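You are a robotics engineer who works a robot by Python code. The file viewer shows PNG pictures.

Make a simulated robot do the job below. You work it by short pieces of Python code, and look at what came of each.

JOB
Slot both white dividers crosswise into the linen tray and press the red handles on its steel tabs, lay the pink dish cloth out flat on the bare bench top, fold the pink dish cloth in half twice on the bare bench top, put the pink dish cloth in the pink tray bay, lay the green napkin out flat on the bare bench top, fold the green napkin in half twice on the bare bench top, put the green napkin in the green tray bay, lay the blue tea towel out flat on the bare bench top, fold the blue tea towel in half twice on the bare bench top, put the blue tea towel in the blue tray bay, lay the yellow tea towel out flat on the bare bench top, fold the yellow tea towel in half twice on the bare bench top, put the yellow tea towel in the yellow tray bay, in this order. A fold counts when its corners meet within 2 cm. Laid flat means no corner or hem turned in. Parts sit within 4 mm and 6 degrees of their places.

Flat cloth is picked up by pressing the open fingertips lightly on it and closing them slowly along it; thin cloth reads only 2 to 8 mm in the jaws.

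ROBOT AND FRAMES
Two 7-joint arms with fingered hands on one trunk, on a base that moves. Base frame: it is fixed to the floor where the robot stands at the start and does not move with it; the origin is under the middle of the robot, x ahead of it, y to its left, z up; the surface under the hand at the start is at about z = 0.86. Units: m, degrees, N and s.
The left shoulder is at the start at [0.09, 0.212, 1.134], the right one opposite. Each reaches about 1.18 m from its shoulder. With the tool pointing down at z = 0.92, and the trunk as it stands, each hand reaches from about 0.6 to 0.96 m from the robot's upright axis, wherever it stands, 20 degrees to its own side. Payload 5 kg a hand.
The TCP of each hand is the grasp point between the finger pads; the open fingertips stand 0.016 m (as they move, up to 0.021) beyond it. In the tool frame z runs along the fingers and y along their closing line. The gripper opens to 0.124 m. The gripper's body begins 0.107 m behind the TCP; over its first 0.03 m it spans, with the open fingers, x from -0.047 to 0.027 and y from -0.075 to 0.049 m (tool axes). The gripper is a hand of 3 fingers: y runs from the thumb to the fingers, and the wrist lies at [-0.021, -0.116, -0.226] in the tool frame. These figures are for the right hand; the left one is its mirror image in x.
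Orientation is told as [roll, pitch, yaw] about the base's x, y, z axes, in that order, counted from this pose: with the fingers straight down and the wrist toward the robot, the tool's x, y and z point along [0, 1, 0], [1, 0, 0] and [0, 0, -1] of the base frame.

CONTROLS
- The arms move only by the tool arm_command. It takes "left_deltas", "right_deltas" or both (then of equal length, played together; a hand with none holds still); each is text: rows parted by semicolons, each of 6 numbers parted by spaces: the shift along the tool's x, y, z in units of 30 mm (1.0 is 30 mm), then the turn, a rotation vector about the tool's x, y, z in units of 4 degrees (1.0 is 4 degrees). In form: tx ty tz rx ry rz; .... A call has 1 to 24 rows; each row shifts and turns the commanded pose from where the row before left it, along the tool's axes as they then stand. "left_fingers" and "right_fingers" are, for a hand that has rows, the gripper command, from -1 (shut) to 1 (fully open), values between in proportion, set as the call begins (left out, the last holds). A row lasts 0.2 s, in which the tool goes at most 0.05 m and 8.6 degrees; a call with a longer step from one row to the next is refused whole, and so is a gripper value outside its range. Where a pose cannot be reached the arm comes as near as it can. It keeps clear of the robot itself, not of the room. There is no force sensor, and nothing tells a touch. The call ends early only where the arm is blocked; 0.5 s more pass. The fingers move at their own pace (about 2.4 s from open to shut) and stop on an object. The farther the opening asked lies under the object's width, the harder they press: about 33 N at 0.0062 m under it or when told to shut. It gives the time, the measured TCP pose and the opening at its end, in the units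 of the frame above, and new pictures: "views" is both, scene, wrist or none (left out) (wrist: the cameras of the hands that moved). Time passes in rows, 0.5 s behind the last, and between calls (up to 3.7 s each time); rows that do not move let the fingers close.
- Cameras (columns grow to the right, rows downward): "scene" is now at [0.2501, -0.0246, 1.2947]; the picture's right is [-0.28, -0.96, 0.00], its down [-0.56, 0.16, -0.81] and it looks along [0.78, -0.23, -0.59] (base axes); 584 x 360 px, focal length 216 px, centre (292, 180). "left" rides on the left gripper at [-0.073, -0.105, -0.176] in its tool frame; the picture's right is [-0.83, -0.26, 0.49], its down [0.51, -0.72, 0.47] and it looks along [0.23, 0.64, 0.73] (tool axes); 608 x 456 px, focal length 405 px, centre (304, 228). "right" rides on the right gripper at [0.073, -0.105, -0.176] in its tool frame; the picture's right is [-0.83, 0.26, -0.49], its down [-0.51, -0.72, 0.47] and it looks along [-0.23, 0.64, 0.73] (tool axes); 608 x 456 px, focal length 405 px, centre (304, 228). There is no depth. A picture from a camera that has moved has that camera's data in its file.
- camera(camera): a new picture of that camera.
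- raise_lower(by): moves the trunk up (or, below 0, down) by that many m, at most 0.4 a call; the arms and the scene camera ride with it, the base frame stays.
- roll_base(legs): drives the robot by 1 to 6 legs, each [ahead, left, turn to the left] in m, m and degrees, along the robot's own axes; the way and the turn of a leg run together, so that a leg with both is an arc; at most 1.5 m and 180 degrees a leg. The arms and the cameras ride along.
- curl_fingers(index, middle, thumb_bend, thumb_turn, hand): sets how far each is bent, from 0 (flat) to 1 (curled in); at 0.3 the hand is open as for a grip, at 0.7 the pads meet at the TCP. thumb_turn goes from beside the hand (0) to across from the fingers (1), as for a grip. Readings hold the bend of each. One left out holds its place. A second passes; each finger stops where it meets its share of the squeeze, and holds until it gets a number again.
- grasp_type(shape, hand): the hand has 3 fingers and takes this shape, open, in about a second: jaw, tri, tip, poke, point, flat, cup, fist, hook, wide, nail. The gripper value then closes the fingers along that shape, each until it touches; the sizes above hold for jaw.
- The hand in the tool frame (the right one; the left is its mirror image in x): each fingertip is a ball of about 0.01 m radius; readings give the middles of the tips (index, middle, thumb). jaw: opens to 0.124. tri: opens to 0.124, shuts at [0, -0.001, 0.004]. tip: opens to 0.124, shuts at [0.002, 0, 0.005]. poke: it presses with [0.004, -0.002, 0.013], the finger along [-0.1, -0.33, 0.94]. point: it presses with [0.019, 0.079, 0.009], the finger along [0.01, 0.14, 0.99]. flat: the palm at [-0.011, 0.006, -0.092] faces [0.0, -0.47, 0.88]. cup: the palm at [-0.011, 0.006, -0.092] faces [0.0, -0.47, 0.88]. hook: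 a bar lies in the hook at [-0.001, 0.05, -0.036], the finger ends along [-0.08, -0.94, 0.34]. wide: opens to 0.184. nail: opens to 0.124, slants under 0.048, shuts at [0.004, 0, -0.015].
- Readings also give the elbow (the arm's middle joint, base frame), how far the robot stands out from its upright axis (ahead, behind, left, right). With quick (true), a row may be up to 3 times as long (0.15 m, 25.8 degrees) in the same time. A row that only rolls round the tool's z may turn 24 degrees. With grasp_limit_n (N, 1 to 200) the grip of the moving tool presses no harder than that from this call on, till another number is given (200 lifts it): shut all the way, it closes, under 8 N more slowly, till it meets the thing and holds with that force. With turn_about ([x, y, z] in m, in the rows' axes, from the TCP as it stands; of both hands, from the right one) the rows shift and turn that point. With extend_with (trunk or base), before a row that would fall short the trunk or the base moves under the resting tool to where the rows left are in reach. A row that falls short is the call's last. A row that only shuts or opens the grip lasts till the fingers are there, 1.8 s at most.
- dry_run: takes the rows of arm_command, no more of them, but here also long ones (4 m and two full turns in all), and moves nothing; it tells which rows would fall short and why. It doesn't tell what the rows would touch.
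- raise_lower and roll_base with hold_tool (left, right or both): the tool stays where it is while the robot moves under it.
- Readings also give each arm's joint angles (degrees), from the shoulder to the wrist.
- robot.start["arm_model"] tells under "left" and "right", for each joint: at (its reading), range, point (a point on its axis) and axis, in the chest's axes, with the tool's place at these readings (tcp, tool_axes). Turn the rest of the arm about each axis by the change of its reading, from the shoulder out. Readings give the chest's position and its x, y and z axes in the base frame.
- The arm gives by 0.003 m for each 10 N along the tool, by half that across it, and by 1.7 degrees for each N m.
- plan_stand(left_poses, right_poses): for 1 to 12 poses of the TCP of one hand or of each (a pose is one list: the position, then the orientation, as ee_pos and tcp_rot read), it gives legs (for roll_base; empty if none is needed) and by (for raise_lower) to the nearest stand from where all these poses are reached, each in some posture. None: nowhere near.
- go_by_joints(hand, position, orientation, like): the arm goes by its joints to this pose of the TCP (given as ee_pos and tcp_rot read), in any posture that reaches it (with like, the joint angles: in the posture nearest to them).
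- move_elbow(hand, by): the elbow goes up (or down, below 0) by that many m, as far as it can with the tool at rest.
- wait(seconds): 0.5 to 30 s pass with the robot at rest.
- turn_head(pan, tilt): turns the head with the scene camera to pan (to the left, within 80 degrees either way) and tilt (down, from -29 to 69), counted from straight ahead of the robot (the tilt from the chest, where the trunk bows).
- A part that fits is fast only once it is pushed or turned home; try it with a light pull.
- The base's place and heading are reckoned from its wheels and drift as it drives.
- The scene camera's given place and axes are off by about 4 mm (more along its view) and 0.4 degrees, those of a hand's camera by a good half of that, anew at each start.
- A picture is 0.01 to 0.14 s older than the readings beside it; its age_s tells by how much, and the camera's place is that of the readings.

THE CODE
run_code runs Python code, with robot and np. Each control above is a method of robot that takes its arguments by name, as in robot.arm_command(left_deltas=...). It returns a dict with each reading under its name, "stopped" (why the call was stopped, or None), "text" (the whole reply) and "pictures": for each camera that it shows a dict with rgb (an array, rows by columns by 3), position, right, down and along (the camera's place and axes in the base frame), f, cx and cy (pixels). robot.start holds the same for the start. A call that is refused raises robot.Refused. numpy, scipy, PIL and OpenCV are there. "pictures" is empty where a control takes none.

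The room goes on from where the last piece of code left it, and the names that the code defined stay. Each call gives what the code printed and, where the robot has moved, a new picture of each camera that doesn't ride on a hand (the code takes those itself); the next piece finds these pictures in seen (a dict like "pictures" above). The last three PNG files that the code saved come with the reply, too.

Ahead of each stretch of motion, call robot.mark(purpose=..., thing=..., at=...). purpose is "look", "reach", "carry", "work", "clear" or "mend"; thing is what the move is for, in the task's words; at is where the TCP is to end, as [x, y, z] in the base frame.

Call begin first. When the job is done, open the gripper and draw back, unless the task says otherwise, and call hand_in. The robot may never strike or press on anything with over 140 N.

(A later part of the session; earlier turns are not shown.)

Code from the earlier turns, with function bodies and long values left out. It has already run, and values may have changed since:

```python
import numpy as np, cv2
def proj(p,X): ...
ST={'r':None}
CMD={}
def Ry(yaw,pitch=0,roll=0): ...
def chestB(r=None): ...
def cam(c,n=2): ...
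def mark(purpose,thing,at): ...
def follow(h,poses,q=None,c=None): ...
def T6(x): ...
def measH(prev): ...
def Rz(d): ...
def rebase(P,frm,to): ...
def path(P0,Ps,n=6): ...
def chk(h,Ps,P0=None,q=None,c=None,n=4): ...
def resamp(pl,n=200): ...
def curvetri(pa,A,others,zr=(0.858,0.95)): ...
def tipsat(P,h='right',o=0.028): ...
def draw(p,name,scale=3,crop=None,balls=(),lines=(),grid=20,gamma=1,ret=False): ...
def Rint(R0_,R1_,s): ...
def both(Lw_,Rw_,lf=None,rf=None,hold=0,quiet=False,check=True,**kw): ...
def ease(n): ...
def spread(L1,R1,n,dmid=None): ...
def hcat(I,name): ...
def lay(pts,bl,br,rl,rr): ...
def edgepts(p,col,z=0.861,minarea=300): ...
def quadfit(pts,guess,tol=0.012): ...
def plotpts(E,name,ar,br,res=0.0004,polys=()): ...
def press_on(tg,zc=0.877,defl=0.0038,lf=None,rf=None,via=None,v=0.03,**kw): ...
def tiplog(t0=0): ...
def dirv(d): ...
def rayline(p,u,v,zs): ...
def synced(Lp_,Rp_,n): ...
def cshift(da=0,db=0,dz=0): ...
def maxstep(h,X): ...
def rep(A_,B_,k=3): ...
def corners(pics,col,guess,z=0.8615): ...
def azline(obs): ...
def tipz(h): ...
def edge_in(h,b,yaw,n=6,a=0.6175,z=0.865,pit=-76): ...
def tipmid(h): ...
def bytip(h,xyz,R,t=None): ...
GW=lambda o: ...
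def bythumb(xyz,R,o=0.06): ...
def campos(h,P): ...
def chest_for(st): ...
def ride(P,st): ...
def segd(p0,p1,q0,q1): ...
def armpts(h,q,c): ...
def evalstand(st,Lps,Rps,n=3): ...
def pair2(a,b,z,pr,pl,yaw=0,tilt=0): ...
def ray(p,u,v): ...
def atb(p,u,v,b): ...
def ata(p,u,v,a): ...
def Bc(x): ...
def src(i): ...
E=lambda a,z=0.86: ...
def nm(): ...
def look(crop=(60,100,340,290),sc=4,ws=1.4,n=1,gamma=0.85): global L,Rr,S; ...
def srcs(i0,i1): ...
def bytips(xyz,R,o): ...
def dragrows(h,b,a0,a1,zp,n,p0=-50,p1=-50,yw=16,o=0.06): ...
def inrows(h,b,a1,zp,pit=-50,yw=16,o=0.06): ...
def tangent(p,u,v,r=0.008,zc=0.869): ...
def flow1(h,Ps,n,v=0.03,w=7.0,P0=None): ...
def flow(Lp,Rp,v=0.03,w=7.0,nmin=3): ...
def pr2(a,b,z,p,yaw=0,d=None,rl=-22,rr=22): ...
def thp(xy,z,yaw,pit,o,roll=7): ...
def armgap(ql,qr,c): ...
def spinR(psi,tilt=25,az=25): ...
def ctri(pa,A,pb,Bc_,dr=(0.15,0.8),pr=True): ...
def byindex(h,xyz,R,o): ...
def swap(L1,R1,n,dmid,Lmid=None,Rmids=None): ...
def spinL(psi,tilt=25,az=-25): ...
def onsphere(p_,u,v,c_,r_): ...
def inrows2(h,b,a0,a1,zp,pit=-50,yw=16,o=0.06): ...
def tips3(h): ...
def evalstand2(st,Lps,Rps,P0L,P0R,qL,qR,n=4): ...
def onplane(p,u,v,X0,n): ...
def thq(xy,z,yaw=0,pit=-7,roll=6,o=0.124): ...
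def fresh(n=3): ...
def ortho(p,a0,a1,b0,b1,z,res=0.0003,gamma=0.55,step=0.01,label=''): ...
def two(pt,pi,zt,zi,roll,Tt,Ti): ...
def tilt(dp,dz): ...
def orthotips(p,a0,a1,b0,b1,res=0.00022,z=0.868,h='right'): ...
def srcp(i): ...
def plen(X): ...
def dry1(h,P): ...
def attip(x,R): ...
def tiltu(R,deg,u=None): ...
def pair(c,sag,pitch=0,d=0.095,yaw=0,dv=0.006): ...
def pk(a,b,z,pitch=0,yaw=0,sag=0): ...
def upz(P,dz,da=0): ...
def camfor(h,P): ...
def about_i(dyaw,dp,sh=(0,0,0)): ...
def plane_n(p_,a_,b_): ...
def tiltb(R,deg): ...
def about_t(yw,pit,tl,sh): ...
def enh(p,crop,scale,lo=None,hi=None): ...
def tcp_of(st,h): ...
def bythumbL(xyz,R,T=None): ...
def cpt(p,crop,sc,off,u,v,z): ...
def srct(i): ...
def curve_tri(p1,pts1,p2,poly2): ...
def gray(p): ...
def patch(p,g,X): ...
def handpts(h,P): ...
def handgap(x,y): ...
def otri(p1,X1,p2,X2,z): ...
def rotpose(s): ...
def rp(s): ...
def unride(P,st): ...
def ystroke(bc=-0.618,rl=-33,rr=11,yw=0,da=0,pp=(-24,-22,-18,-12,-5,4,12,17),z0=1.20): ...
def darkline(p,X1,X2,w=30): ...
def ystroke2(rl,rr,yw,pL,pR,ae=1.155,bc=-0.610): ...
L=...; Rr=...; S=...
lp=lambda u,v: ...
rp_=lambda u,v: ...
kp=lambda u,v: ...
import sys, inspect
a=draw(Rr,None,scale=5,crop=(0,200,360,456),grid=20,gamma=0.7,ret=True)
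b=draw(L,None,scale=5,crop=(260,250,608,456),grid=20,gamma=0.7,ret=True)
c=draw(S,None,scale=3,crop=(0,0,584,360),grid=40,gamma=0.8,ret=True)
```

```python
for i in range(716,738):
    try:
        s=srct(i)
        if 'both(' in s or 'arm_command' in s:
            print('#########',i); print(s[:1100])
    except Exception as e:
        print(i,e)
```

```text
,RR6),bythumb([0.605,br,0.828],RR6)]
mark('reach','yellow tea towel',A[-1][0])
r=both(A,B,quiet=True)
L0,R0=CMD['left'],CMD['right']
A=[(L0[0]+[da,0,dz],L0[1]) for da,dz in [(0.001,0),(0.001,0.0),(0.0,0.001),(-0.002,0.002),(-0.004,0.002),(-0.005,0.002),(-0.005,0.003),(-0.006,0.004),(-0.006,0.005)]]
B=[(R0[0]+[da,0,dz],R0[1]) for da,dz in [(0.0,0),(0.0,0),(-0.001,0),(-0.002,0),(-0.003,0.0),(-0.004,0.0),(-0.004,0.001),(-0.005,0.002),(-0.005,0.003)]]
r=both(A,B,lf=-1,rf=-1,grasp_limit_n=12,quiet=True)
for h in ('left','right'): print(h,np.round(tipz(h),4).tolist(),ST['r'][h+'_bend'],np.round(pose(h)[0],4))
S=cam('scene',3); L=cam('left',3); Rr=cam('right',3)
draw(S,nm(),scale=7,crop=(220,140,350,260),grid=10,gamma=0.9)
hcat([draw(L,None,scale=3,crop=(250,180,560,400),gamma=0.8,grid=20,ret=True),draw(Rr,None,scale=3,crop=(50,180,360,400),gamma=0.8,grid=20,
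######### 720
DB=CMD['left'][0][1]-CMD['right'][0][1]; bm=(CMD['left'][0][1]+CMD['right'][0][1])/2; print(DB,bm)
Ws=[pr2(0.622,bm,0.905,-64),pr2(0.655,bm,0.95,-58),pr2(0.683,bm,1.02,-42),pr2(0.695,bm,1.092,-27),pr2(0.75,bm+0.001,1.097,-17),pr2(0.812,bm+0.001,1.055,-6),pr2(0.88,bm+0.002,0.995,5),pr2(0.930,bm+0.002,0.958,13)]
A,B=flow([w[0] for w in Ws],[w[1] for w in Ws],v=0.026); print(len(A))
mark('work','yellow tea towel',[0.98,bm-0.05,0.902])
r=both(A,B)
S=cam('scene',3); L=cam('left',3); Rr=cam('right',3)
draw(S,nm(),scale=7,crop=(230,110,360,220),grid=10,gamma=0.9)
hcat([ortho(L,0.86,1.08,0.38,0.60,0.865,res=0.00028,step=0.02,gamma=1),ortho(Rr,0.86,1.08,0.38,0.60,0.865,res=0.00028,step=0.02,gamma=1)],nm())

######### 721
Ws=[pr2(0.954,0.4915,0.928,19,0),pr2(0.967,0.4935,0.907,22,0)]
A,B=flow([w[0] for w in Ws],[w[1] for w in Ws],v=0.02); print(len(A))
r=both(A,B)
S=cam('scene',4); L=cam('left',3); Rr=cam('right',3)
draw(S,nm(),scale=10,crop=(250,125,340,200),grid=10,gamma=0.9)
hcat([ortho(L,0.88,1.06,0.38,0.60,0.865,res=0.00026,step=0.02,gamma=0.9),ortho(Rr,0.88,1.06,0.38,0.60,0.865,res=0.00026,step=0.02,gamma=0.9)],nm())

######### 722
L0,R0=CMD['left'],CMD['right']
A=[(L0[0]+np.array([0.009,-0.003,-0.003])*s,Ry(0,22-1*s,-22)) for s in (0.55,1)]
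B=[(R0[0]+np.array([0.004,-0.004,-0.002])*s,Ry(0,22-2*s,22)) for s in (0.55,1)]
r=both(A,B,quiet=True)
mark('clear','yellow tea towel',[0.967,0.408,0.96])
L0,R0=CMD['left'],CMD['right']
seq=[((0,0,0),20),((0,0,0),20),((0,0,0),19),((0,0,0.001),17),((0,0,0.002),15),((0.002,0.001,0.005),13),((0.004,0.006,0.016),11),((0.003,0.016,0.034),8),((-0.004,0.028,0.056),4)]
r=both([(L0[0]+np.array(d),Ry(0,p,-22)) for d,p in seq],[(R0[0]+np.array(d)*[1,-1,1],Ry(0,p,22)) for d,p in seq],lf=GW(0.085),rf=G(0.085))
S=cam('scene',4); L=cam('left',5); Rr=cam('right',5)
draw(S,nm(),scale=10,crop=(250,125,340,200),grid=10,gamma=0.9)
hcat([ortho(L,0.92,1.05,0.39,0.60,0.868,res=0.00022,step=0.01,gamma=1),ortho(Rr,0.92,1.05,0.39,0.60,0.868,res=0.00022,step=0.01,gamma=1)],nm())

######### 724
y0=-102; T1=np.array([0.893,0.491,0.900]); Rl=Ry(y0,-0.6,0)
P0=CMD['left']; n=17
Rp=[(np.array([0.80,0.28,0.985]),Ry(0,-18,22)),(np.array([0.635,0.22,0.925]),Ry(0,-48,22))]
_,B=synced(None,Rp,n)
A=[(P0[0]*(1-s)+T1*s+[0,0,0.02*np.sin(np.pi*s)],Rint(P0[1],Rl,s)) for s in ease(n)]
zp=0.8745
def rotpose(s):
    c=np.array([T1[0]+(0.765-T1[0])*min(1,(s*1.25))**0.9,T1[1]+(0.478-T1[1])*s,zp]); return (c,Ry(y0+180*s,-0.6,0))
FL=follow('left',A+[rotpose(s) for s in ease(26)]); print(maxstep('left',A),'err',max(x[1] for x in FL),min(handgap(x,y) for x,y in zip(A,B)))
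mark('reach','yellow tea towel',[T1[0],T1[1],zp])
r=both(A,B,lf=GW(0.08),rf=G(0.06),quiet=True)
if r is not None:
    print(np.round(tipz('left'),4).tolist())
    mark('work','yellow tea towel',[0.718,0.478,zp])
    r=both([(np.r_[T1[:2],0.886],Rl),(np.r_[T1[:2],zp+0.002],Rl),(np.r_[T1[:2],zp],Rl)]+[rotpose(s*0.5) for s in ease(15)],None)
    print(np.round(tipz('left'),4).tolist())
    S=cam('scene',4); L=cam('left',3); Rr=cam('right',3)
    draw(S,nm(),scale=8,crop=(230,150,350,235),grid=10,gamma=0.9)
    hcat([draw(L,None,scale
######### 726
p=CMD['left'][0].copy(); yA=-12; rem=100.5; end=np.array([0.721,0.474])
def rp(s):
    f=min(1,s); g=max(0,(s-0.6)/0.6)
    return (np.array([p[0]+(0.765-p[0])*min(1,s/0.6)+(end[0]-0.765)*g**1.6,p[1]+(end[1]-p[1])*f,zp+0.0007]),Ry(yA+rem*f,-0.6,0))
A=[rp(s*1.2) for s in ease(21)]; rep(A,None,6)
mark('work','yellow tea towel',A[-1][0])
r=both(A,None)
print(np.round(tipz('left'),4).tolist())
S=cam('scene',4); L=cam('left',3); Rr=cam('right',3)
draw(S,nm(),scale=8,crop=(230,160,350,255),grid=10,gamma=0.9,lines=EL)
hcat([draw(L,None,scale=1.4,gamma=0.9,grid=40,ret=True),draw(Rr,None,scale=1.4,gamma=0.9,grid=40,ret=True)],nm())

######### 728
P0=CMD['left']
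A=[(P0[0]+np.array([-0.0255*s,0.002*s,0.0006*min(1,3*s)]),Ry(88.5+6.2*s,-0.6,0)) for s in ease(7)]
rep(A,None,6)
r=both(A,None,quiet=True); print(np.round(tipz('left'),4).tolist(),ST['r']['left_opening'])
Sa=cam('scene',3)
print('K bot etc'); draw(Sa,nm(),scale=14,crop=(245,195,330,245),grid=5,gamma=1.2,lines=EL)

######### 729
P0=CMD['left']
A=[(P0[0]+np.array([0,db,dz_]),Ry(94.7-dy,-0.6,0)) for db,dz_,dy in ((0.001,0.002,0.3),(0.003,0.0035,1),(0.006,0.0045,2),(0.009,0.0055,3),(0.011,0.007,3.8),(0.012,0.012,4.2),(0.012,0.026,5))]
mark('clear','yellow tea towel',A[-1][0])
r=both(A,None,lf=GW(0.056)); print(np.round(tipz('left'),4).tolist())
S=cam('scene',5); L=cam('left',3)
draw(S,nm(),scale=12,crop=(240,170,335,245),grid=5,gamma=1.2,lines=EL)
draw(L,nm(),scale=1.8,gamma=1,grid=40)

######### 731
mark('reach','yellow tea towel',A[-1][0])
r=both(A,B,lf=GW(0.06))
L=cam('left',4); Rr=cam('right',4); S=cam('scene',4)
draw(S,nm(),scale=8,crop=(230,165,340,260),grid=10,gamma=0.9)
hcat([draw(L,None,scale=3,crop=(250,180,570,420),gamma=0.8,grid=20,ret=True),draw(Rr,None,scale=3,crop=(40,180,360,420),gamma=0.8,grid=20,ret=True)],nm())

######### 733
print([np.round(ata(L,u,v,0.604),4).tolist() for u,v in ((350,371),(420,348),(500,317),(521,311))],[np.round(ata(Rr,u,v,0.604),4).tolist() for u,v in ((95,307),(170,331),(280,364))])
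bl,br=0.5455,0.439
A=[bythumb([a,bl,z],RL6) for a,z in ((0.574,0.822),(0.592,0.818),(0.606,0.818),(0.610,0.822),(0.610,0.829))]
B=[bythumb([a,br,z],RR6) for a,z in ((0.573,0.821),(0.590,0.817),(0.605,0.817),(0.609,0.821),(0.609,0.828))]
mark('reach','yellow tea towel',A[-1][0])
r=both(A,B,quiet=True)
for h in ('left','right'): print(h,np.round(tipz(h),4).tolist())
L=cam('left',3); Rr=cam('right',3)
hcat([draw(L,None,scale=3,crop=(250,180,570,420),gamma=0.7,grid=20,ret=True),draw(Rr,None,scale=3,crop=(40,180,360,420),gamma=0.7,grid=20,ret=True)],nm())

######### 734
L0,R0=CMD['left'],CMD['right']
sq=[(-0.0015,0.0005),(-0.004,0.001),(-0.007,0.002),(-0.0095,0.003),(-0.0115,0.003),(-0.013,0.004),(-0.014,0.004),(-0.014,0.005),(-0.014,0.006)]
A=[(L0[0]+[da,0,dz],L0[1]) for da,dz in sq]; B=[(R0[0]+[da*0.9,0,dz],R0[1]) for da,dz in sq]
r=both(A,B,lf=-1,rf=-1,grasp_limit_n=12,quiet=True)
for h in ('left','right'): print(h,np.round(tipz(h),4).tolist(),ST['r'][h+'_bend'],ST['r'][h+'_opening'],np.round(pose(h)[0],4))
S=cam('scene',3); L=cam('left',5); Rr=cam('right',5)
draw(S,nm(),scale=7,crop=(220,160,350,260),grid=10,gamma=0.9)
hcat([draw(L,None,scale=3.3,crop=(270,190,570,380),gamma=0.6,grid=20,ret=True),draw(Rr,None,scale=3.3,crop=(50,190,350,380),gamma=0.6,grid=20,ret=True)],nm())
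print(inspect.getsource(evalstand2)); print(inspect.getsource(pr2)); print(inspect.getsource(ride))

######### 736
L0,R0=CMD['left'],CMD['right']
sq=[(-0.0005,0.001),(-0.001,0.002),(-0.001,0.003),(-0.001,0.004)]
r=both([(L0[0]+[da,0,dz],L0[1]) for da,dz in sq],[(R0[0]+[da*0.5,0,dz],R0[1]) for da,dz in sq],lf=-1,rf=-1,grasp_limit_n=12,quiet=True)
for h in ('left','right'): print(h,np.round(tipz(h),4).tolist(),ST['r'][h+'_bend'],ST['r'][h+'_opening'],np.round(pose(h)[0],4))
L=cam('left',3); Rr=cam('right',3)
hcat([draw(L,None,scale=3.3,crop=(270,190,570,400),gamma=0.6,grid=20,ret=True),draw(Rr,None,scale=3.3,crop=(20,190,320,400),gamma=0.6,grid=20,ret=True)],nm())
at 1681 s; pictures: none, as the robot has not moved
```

```python
for i in range(666,676):
    try:
        s=srct(i)
        if 'both(' in s or 'arm_command' in s:
            print('#########',i); print(s[:1000])
    except Exception as e:
        print(i,e)
import re
def defsrc(name):
    for i in range(760,0,-1):
        try: s=srct(i)
        except: continue
        if not s: continue
        m=re.search(r'^def '+name+r'\(.*?(?=^\S)',s+'\nX',re.S|re.M)
        if m: return m.group(0)
for n_ in ('both','tipz','tipsat','bytips','bythumb','bythumbL','handpts','Ry','flow','synced','follow','path','rep'):
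    print(defsrc(n_))
```

```text
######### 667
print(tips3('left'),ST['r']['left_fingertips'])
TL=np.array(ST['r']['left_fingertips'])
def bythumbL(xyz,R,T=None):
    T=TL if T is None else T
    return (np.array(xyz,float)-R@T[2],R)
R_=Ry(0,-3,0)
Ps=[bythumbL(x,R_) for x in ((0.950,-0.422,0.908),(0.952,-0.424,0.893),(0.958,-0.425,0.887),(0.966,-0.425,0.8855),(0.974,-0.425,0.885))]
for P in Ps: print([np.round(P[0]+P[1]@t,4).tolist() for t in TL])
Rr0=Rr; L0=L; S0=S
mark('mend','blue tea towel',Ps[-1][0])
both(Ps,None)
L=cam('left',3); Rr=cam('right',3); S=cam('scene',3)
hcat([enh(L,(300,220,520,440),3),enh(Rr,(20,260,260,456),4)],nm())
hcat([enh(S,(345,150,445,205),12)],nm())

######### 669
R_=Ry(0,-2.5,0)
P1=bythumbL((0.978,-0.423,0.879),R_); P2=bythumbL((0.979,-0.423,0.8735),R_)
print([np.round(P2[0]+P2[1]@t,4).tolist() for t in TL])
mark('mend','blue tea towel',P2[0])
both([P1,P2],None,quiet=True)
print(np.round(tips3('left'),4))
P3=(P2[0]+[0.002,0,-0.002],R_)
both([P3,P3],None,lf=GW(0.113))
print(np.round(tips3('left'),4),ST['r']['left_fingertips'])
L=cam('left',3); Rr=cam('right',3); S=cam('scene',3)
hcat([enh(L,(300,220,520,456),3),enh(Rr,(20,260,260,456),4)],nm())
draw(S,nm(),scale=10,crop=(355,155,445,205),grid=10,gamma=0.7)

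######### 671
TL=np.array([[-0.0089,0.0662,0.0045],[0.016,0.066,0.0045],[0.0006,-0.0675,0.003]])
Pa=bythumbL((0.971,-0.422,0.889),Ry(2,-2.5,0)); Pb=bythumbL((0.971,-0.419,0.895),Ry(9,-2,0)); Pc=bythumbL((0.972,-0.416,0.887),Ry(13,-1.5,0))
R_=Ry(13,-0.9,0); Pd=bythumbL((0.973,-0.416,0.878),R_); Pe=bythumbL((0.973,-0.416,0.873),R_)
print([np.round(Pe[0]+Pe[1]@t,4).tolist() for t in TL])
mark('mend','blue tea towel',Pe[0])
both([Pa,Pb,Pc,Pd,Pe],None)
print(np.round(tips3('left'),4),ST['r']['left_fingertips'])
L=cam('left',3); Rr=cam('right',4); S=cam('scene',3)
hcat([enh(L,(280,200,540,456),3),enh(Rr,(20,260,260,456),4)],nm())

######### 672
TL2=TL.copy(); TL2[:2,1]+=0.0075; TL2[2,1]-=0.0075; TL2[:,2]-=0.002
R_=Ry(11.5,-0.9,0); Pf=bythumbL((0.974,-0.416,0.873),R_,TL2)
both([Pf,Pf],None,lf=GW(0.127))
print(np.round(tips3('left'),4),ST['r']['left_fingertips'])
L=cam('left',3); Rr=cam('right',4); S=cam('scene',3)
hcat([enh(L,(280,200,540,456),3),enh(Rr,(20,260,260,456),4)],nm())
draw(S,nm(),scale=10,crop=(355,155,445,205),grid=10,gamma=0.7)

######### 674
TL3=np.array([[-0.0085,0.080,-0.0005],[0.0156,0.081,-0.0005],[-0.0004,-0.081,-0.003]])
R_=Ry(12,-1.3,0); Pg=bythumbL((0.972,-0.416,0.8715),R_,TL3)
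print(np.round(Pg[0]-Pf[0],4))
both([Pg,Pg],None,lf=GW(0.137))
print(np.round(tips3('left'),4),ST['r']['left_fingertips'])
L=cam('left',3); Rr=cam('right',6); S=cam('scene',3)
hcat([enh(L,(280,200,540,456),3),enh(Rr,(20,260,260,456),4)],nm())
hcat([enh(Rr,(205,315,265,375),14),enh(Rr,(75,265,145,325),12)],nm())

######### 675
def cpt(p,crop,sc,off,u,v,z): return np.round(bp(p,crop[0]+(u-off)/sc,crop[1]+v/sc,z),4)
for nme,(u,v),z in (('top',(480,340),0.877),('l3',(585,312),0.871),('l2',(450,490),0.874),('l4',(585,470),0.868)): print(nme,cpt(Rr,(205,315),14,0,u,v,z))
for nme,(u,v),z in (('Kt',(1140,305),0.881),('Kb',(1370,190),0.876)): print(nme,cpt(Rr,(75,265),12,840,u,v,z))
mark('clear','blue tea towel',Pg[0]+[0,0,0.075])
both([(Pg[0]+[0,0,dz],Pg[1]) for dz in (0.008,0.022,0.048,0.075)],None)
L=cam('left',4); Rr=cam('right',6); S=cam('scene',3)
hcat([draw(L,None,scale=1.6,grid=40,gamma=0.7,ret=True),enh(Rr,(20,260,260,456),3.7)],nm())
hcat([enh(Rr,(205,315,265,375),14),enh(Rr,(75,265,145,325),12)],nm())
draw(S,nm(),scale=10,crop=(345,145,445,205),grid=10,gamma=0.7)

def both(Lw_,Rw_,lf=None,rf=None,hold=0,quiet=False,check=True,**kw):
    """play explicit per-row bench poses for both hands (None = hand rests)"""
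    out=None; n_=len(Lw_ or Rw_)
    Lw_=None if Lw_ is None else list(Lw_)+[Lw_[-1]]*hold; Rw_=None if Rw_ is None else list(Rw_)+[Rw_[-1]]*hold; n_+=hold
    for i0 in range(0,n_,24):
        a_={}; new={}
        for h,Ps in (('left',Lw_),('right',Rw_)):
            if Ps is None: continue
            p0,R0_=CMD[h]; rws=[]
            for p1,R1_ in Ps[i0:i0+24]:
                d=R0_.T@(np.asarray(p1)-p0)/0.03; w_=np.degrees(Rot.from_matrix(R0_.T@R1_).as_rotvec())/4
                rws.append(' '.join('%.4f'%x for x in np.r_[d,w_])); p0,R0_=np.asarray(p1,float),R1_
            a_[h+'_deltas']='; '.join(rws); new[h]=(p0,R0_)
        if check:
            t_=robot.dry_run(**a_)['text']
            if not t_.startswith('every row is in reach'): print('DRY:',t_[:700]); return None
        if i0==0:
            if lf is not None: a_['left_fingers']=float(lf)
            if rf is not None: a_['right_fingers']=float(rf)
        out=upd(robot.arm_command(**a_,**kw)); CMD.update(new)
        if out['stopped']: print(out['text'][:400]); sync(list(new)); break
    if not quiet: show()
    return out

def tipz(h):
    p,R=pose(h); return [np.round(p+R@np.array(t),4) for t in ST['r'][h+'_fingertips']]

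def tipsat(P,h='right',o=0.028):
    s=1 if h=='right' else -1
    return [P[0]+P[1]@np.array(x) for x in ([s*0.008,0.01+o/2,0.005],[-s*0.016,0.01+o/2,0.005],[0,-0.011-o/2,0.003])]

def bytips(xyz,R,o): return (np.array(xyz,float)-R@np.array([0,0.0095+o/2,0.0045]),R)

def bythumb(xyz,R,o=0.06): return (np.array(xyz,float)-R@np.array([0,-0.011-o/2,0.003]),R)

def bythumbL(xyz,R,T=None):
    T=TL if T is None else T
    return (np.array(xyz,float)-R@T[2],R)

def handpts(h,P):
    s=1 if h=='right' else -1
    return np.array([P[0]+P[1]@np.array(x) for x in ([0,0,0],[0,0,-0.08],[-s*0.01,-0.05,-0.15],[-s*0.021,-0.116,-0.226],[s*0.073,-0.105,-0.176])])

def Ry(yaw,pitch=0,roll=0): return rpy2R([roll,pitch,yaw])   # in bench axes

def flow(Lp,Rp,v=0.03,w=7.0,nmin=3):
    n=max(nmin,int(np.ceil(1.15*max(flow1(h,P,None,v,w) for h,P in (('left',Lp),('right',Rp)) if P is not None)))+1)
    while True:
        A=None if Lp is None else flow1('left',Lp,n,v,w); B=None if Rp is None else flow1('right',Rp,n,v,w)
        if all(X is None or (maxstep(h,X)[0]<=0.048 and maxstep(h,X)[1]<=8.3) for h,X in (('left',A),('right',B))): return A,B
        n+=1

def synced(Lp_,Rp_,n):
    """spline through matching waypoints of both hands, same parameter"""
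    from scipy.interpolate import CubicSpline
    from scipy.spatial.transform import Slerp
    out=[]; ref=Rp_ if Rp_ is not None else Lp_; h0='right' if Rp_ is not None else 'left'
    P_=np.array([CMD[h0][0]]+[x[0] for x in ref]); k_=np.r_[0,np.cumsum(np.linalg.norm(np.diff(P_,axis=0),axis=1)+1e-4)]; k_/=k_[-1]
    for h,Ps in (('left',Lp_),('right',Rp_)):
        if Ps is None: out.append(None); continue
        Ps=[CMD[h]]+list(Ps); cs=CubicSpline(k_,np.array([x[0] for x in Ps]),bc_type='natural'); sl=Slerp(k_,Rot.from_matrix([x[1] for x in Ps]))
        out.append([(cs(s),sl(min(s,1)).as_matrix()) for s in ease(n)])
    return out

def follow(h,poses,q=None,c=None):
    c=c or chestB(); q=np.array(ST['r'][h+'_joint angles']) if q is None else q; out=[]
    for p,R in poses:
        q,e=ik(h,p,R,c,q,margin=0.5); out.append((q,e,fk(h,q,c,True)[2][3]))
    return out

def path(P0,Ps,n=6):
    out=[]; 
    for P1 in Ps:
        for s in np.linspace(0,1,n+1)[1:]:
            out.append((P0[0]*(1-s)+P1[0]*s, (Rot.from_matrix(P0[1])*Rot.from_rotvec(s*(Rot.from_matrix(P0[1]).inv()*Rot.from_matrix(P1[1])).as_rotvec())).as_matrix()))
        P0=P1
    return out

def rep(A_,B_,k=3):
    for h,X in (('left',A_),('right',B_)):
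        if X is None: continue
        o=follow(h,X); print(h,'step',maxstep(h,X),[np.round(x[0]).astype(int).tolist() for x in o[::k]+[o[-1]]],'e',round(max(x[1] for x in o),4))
at 1681 s; pictures: none, as the robot has not moved
```

```python
TLy=np.array(ST['r']['left_fingertips']); TRy=np.array(ST['r']['right_fingertips'])
RLy=Ry(-4,-7.5,-36); RRy=Ry(-4,-2.3,9)
def low(T,R,ab,z):
    w=T@R.T; return (np.array([ab[0],ab[1],z-w[:,2].min()]),R)
def yp(a,z,da=0,dzl=0): return low(TLy,RLy,(a+da,-0.563),z+dzl),low(TRy,RRy,(a,-0.660),z)
Pl,Pr=yp(1.12,0.882)
print(np.round(Pl[0]+TLy@RLy.T,4).tolist(),np.round(Pr[0]+TRy@RRy.T,4).tolist())
print('gap',handgap(Pl,Pr),np.linalg.norm(campos('left',Pl)-campos('right',Pr)),'now',handgap(CMD['left'],CMD['right']),np.linalg.norm(campos('left',CMD['left'])-campos('right',CMD['right'])))
W=[yp(1.128,0.925),yp(1.116,0.895),yp(1.118,0.884),yp(1.16,0.882)]
A,B=synced([w[0] for w in W],[w[1] for w in W],14); rep(A,B,3)
FL=follow('left',A); FR=follow('right',B); print('armgap',round(min(armgap(x[0],y[0],chestB()) for x,y in zip(FL,FR)),3),'elb',min(x[2][1] for x in FR))
print(np.round(handpts('left',Pl),3).tolist(),np.round(handpts('right',Pr),3).tolist())
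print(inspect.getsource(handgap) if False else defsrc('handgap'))
# predicted views
for h,P in (('left',Pl),('right',Pr)):
    c=camfor(h,P); print(h,[np.round(proj(c,np.array(x)),0).tolist() for x in ((1.2,-0.68,0.87),(1.2,-0.61,0.87),(1.2,-0.535,0.875))])
```

```text
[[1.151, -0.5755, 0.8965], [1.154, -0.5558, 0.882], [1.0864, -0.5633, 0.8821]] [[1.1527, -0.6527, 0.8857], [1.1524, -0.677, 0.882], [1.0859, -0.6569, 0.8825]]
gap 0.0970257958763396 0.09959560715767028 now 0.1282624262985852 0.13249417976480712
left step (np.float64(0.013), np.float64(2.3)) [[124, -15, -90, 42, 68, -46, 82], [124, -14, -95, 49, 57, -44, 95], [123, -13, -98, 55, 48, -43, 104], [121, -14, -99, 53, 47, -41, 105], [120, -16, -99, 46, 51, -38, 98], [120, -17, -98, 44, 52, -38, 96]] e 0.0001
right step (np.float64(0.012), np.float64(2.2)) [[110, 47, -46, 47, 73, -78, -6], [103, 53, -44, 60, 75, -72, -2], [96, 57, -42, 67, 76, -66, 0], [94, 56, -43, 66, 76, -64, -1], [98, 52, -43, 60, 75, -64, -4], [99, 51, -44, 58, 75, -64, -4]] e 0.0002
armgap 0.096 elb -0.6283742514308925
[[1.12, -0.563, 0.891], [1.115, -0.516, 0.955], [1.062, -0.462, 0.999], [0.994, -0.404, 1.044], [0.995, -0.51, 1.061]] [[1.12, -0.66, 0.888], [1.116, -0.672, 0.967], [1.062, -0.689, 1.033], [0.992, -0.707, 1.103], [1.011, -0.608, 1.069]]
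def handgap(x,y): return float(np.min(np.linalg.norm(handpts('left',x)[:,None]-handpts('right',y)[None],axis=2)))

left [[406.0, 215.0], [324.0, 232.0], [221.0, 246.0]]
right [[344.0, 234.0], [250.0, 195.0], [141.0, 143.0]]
at 1681 s; pictures: none, as the robot has not moved
```

```python
def ysteps(Ws,n):
    return synced([w[0] for w in Ws],[w[1] for w in Ws],n)
def ylook(n=4):
    global S,L,Rr
    S=cam('scene',2); L=cam('left',n); Rr=cam('right',n)
    for h in ('left','right'): print(h,np.round(tipz(h),4).tolist())
    hcat([ortho(L,1.15,1.245,-0.72,-0.51,0.872,res=0.00022,step=0.01,gamma=0.7),ortho(Rr,1.15,1.245,-0.72,-0.51,0.872,res=0.00022,step=0.01,gamma=0.7)],nm())
    hcat([draw(L,None,scale=2.8,crop=(170,150,500,400),gamma=0.7,grid=20,ret=True),draw(Rr,None,scale=2.8,crop=(70,100,400,350),gamma=0.7,grid=20,ret=True)],nm())
Ly0,Ry0=L,Rr
W=[yp(1.130,0.925),yp(1.117,0.896),yp(1.118,0.8845),yp(1.122,0.882),yp(1.128,0.882)]
A,B=ysteps(W,9)
print([np.round(x[0],4).tolist() for x in B])
mark('mend','yellow tea towel',B[-1][0])
r=both(A,B,quiet=True)
ylook()
```

```text
[[1.1573, -0.6644, 0.9592], [1.1496, -0.6629, 0.9524], [1.1407, -0.6613, 0.9438], [1.1319, -0.6602, 0.9338], [1.1244, -0.6598, 0.9225], [1.119, -0.6599, 0.91], [1.1163, -0.66, 0.8971], [1.1208, -0.66, 0.8888], [1.128, -0.66, 0.8884]]
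left [[1.1601, -0.5753, 0.8975], [1.163, -0.5556, 0.8831], [1.0955, -0.5634, 0.8831]]
right [[1.159, -0.649, 0.8851], [1.1588, -0.6732, 0.8814], [1.0923, -0.6534, 0.8823]]
at 1684 s; pictures: scene, p11.png, p12.png
```

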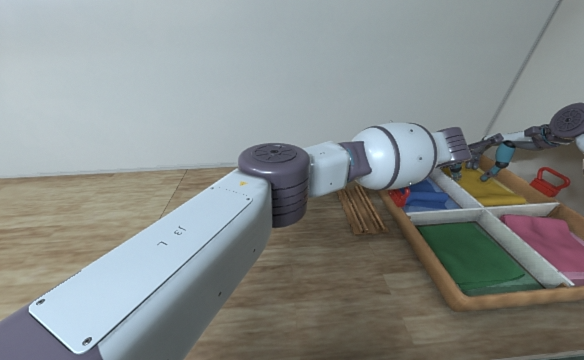

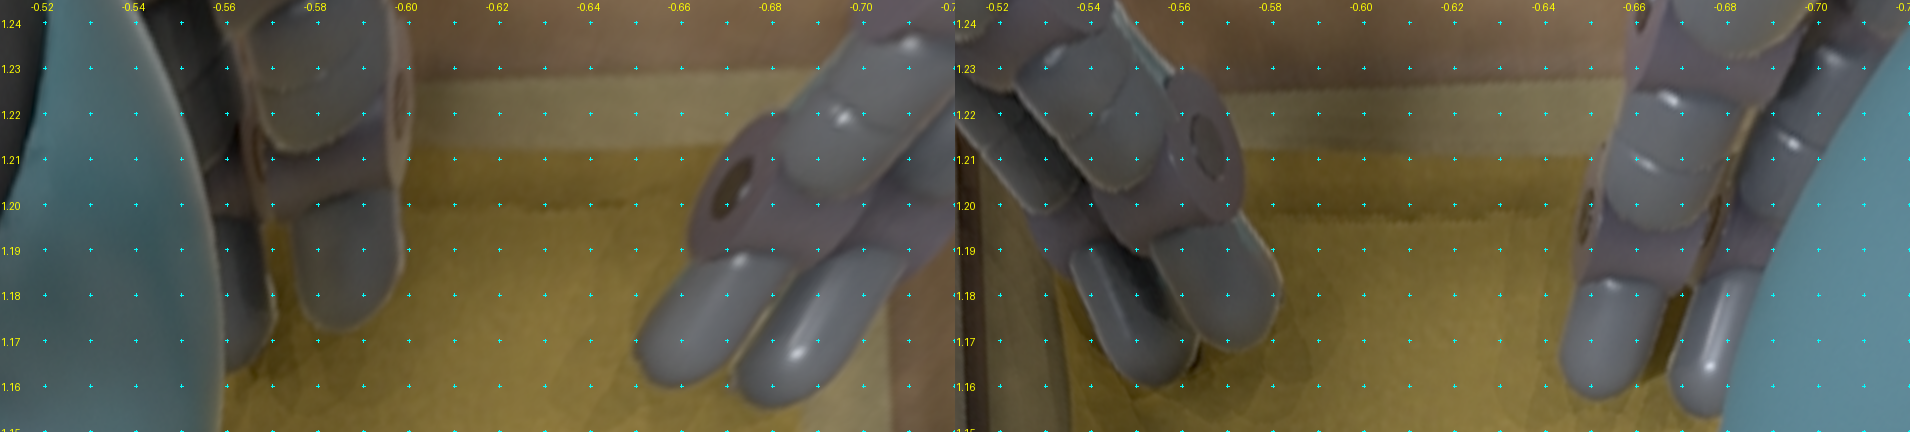

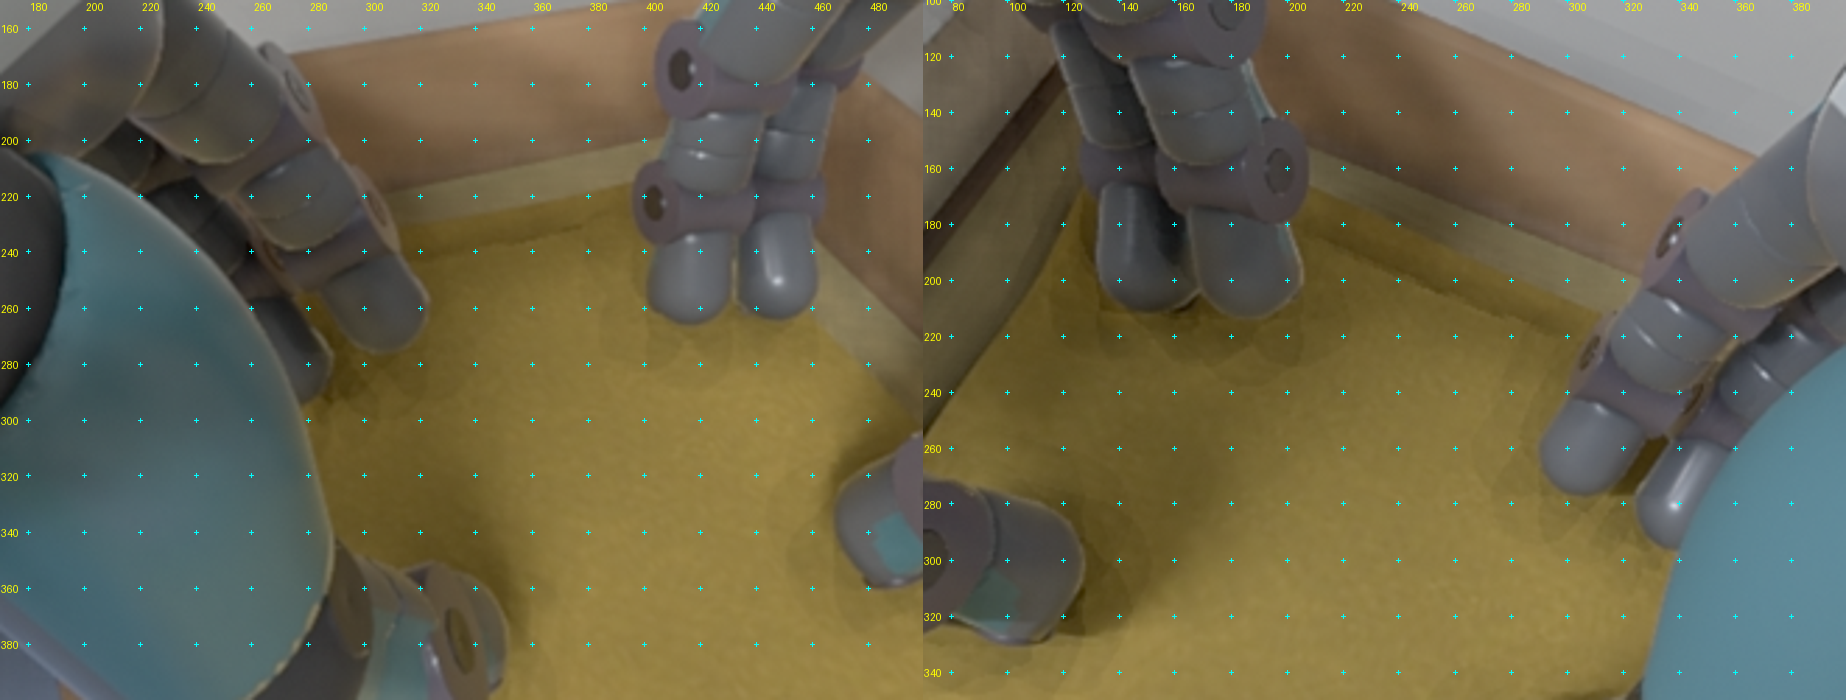

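```python
from scipy.ndimage import map_coordinates, gaussian_filter, gaussian_filter1d
from PIL import Image, ImageDraw
def orth(p,a0,a1,b0,b1,z,res=0.0002):
    aa=np.arange(a1,a0,-res); bb=np.arange(b1,b0,-res); A_,B_=np.meshgrid(aa,bb,indexing='ij')
    d=np.stack([A_,B_,np.full_like(A_,z)],-1)-p['position']
    u=p['cx']+p['f']*(d@p['right'])/(d@p['along']); v=p['cy']+p['f']*(d@p['down'])/(d@p['along'])
    return np.stack([map_coordinates(p['rgb'][...,k].astype(float),[v,u],order=3,mode='nearest') for k in range(3)],-1),aa,bb
def strip(ps,a0=1.17,a1=1.24,b0=-0.70,b1=-0.52,z=0.872,res=0.0002,per=2):
    ims=[]
    for p in ps:
        im,aa,bb=orth(p,a0,a1,b0,b1,z,res); g=im[...,:2].mean(2); m=gaussian_filter(g,40)
        out=np.clip(128+ (g-m)/m*128*3.5,0,255); I=Image.fromarray(out.astype(np.uint8)).convert('RGB'); D=ImageDraw.Draw(I)
        for a in np.arange(np.ceil(a0*100)/100,a1,0.01):
            y=(a1-a)/res; D.text((0,y-5),'%.2f'%a,fill=(255,255,0))
            for b in np.arange(np.ceil(b0*50)/50,b1,0.02):
                x=(b1-b)/res; D.line([(x-3,y),(x+3,y)],fill=(0,255,255)); D.text((x-12,0),'%.2f'%b,fill=(255,255,0))
        ims.append(I)
    w,h=ims[0].size; O=Image.new('RGB',(w*per,h*((len(ims)+per-1)//per)))
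    for k,I in enumerate(ims): O.paste(I,((k%per)*w,(k//per)*h))
    O.save(nm())
L=cam('left',10); Rr=cam('right',10)
strip([Ly0,Ry0,L,Rr])
Ly1,Ry1=L,Rr
```

```text
at 1684 s; pictures: p13.png
```

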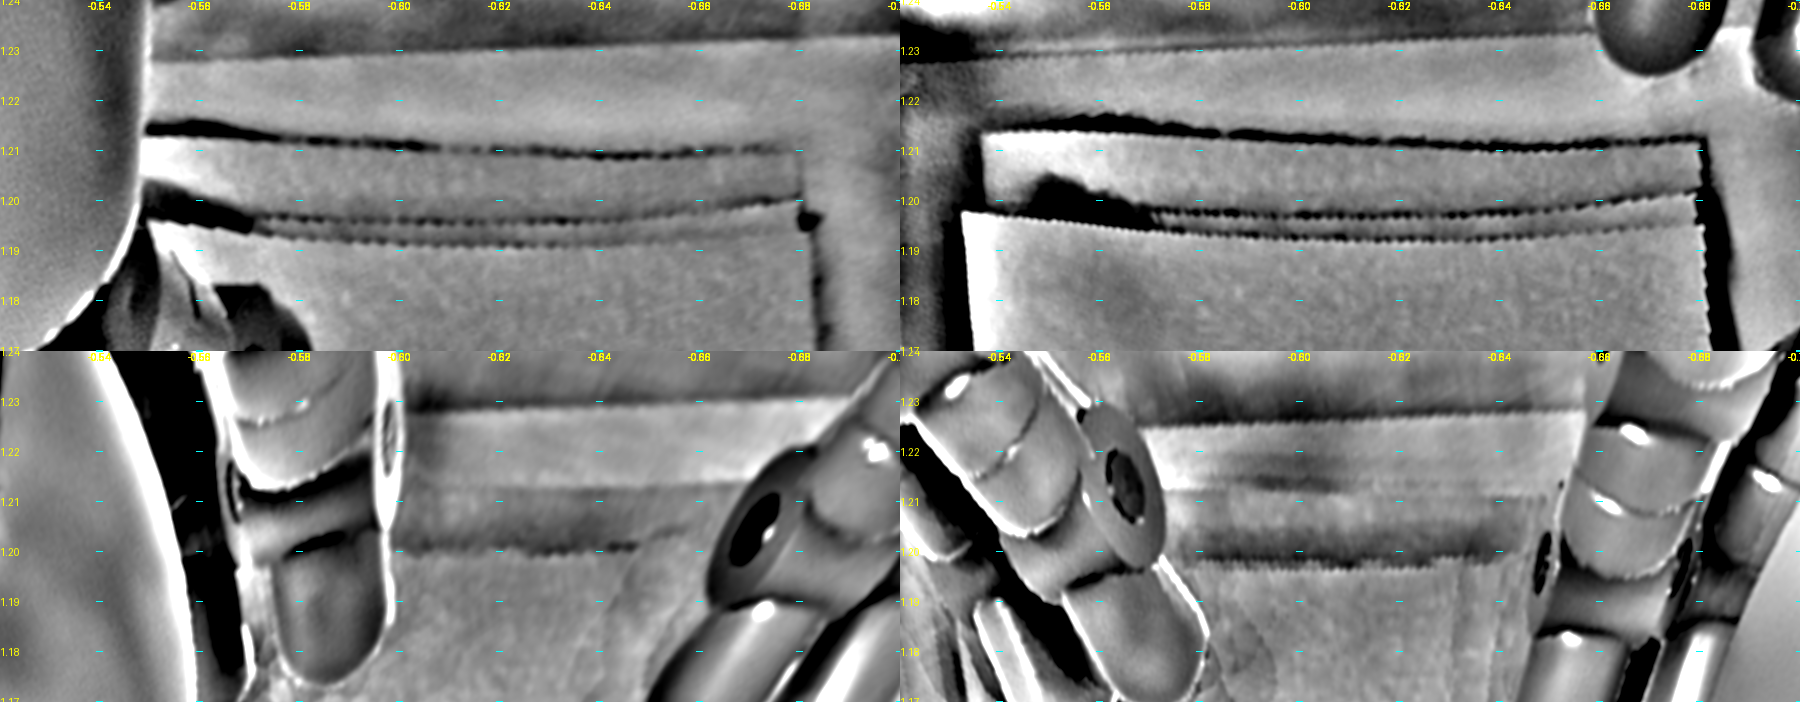

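```python
L=cam('left',24); Rr=cam('right',24)
def con(p,crop,sc,lo=2,hi=98,ch=(0,1)):
    x0,y0,x1,y1=crop; g=p['rgb'][y0:y1,x0:x1].astype(float)[...,list(ch)].mean(2); a,b=np.percentile(g,[lo,hi])
    return Image.fromarray(np.clip((g-a)/(b-a)*255,0,255).astype(np.uint8)).resize(((x1-x0)*sc,(y1-y0)*sc),Image.BICUBIC).convert('RGB')
hcat([con(L,(310,205,402,270),10,5,90),con(Rr,(205,160,310,250),9,5,90)],nm())
hcat([con(Rr,(100,130,160,230),9,5,95),con(L,(440,210,500,300),9,5,95)],nm())
S=cam('scene',6); draw(S,nm(),scale=12,crop=(420,140,560,215),grid=10,gamma=0.9)
```

```text
at 1684 s; pictures: p14.png, p15.png, p16.png
```

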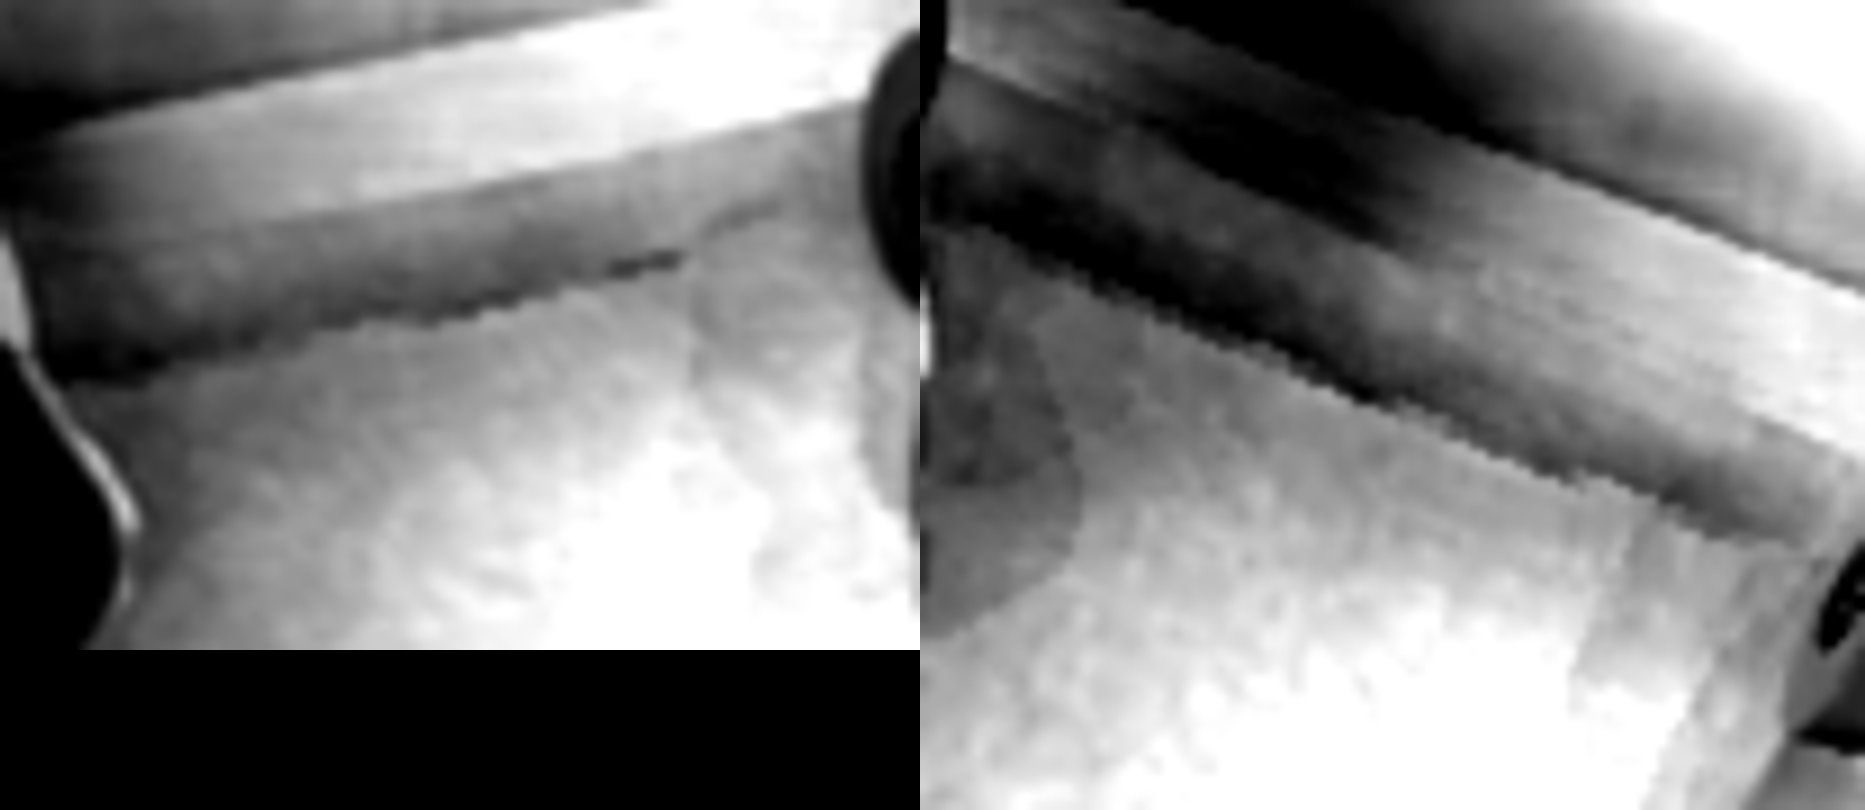

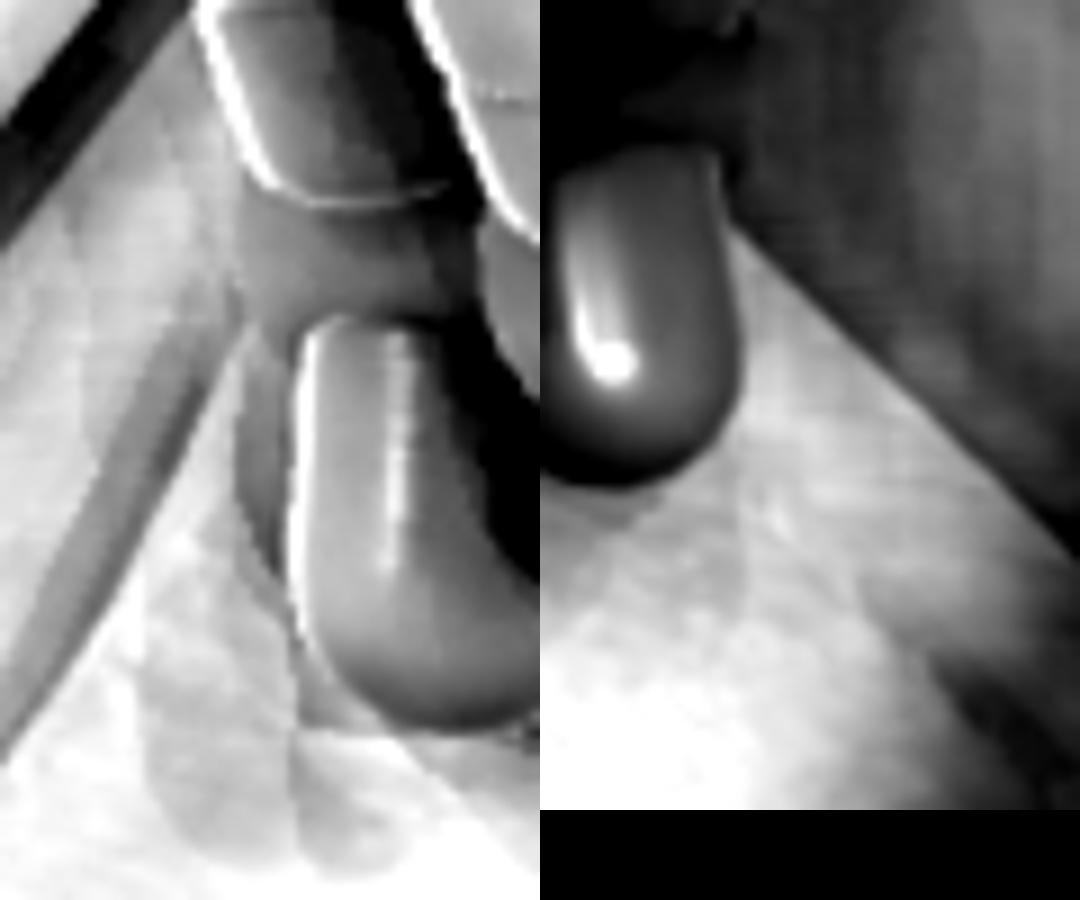

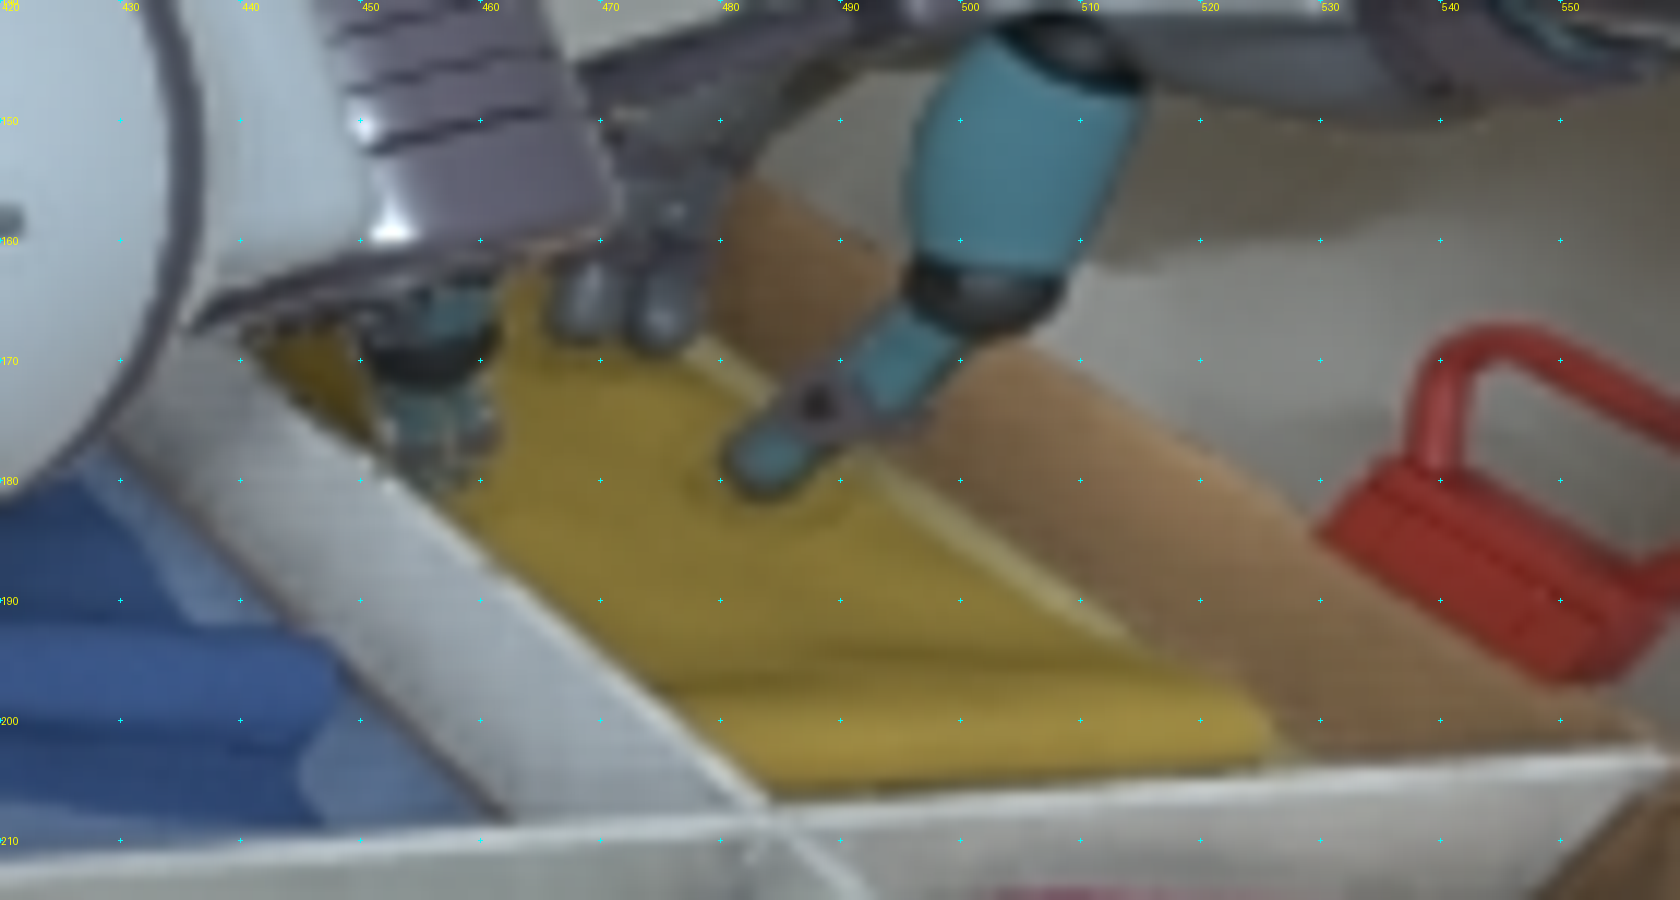

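```python
W=[yp(1.128+0.010*s,0.882+0.001*min(1,2*s)) for s in ease(4)]
mark('mend','yellow tea towel',W[-1][1][0])
r=both([w[0] for w in W],[w[1] for w in W],quiet=True)
L=cam('left',12); Rr=cam('right',12)
for h in ('left','right'): print(h,np.round(tipz(h),4).tolist())
strip([Ly1,Ry1,L,Rr]); Ly2,Ry2=L,Rr
hcat([draw(L,None,scale=2.8,crop=(170,150,500,400),gamma=0.7,grid=20,ret=True),draw(Rr,None,scale=2.8,crop=(70,100,400,350),gamma=0.7,grid=20,ret=True)],nm())
```

```text
left [[1.1681, -0.5765, 0.8984], [1.171, -0.5568, 0.884], [1.1035, -0.5647, 0.884]]
right [[1.1682, -0.6513, 0.8848], [1.168, -0.6755, 0.8811], [1.1015, -0.6557, 0.882]]
at 1685 s; pictures: scene, p17.png, p18.png
```

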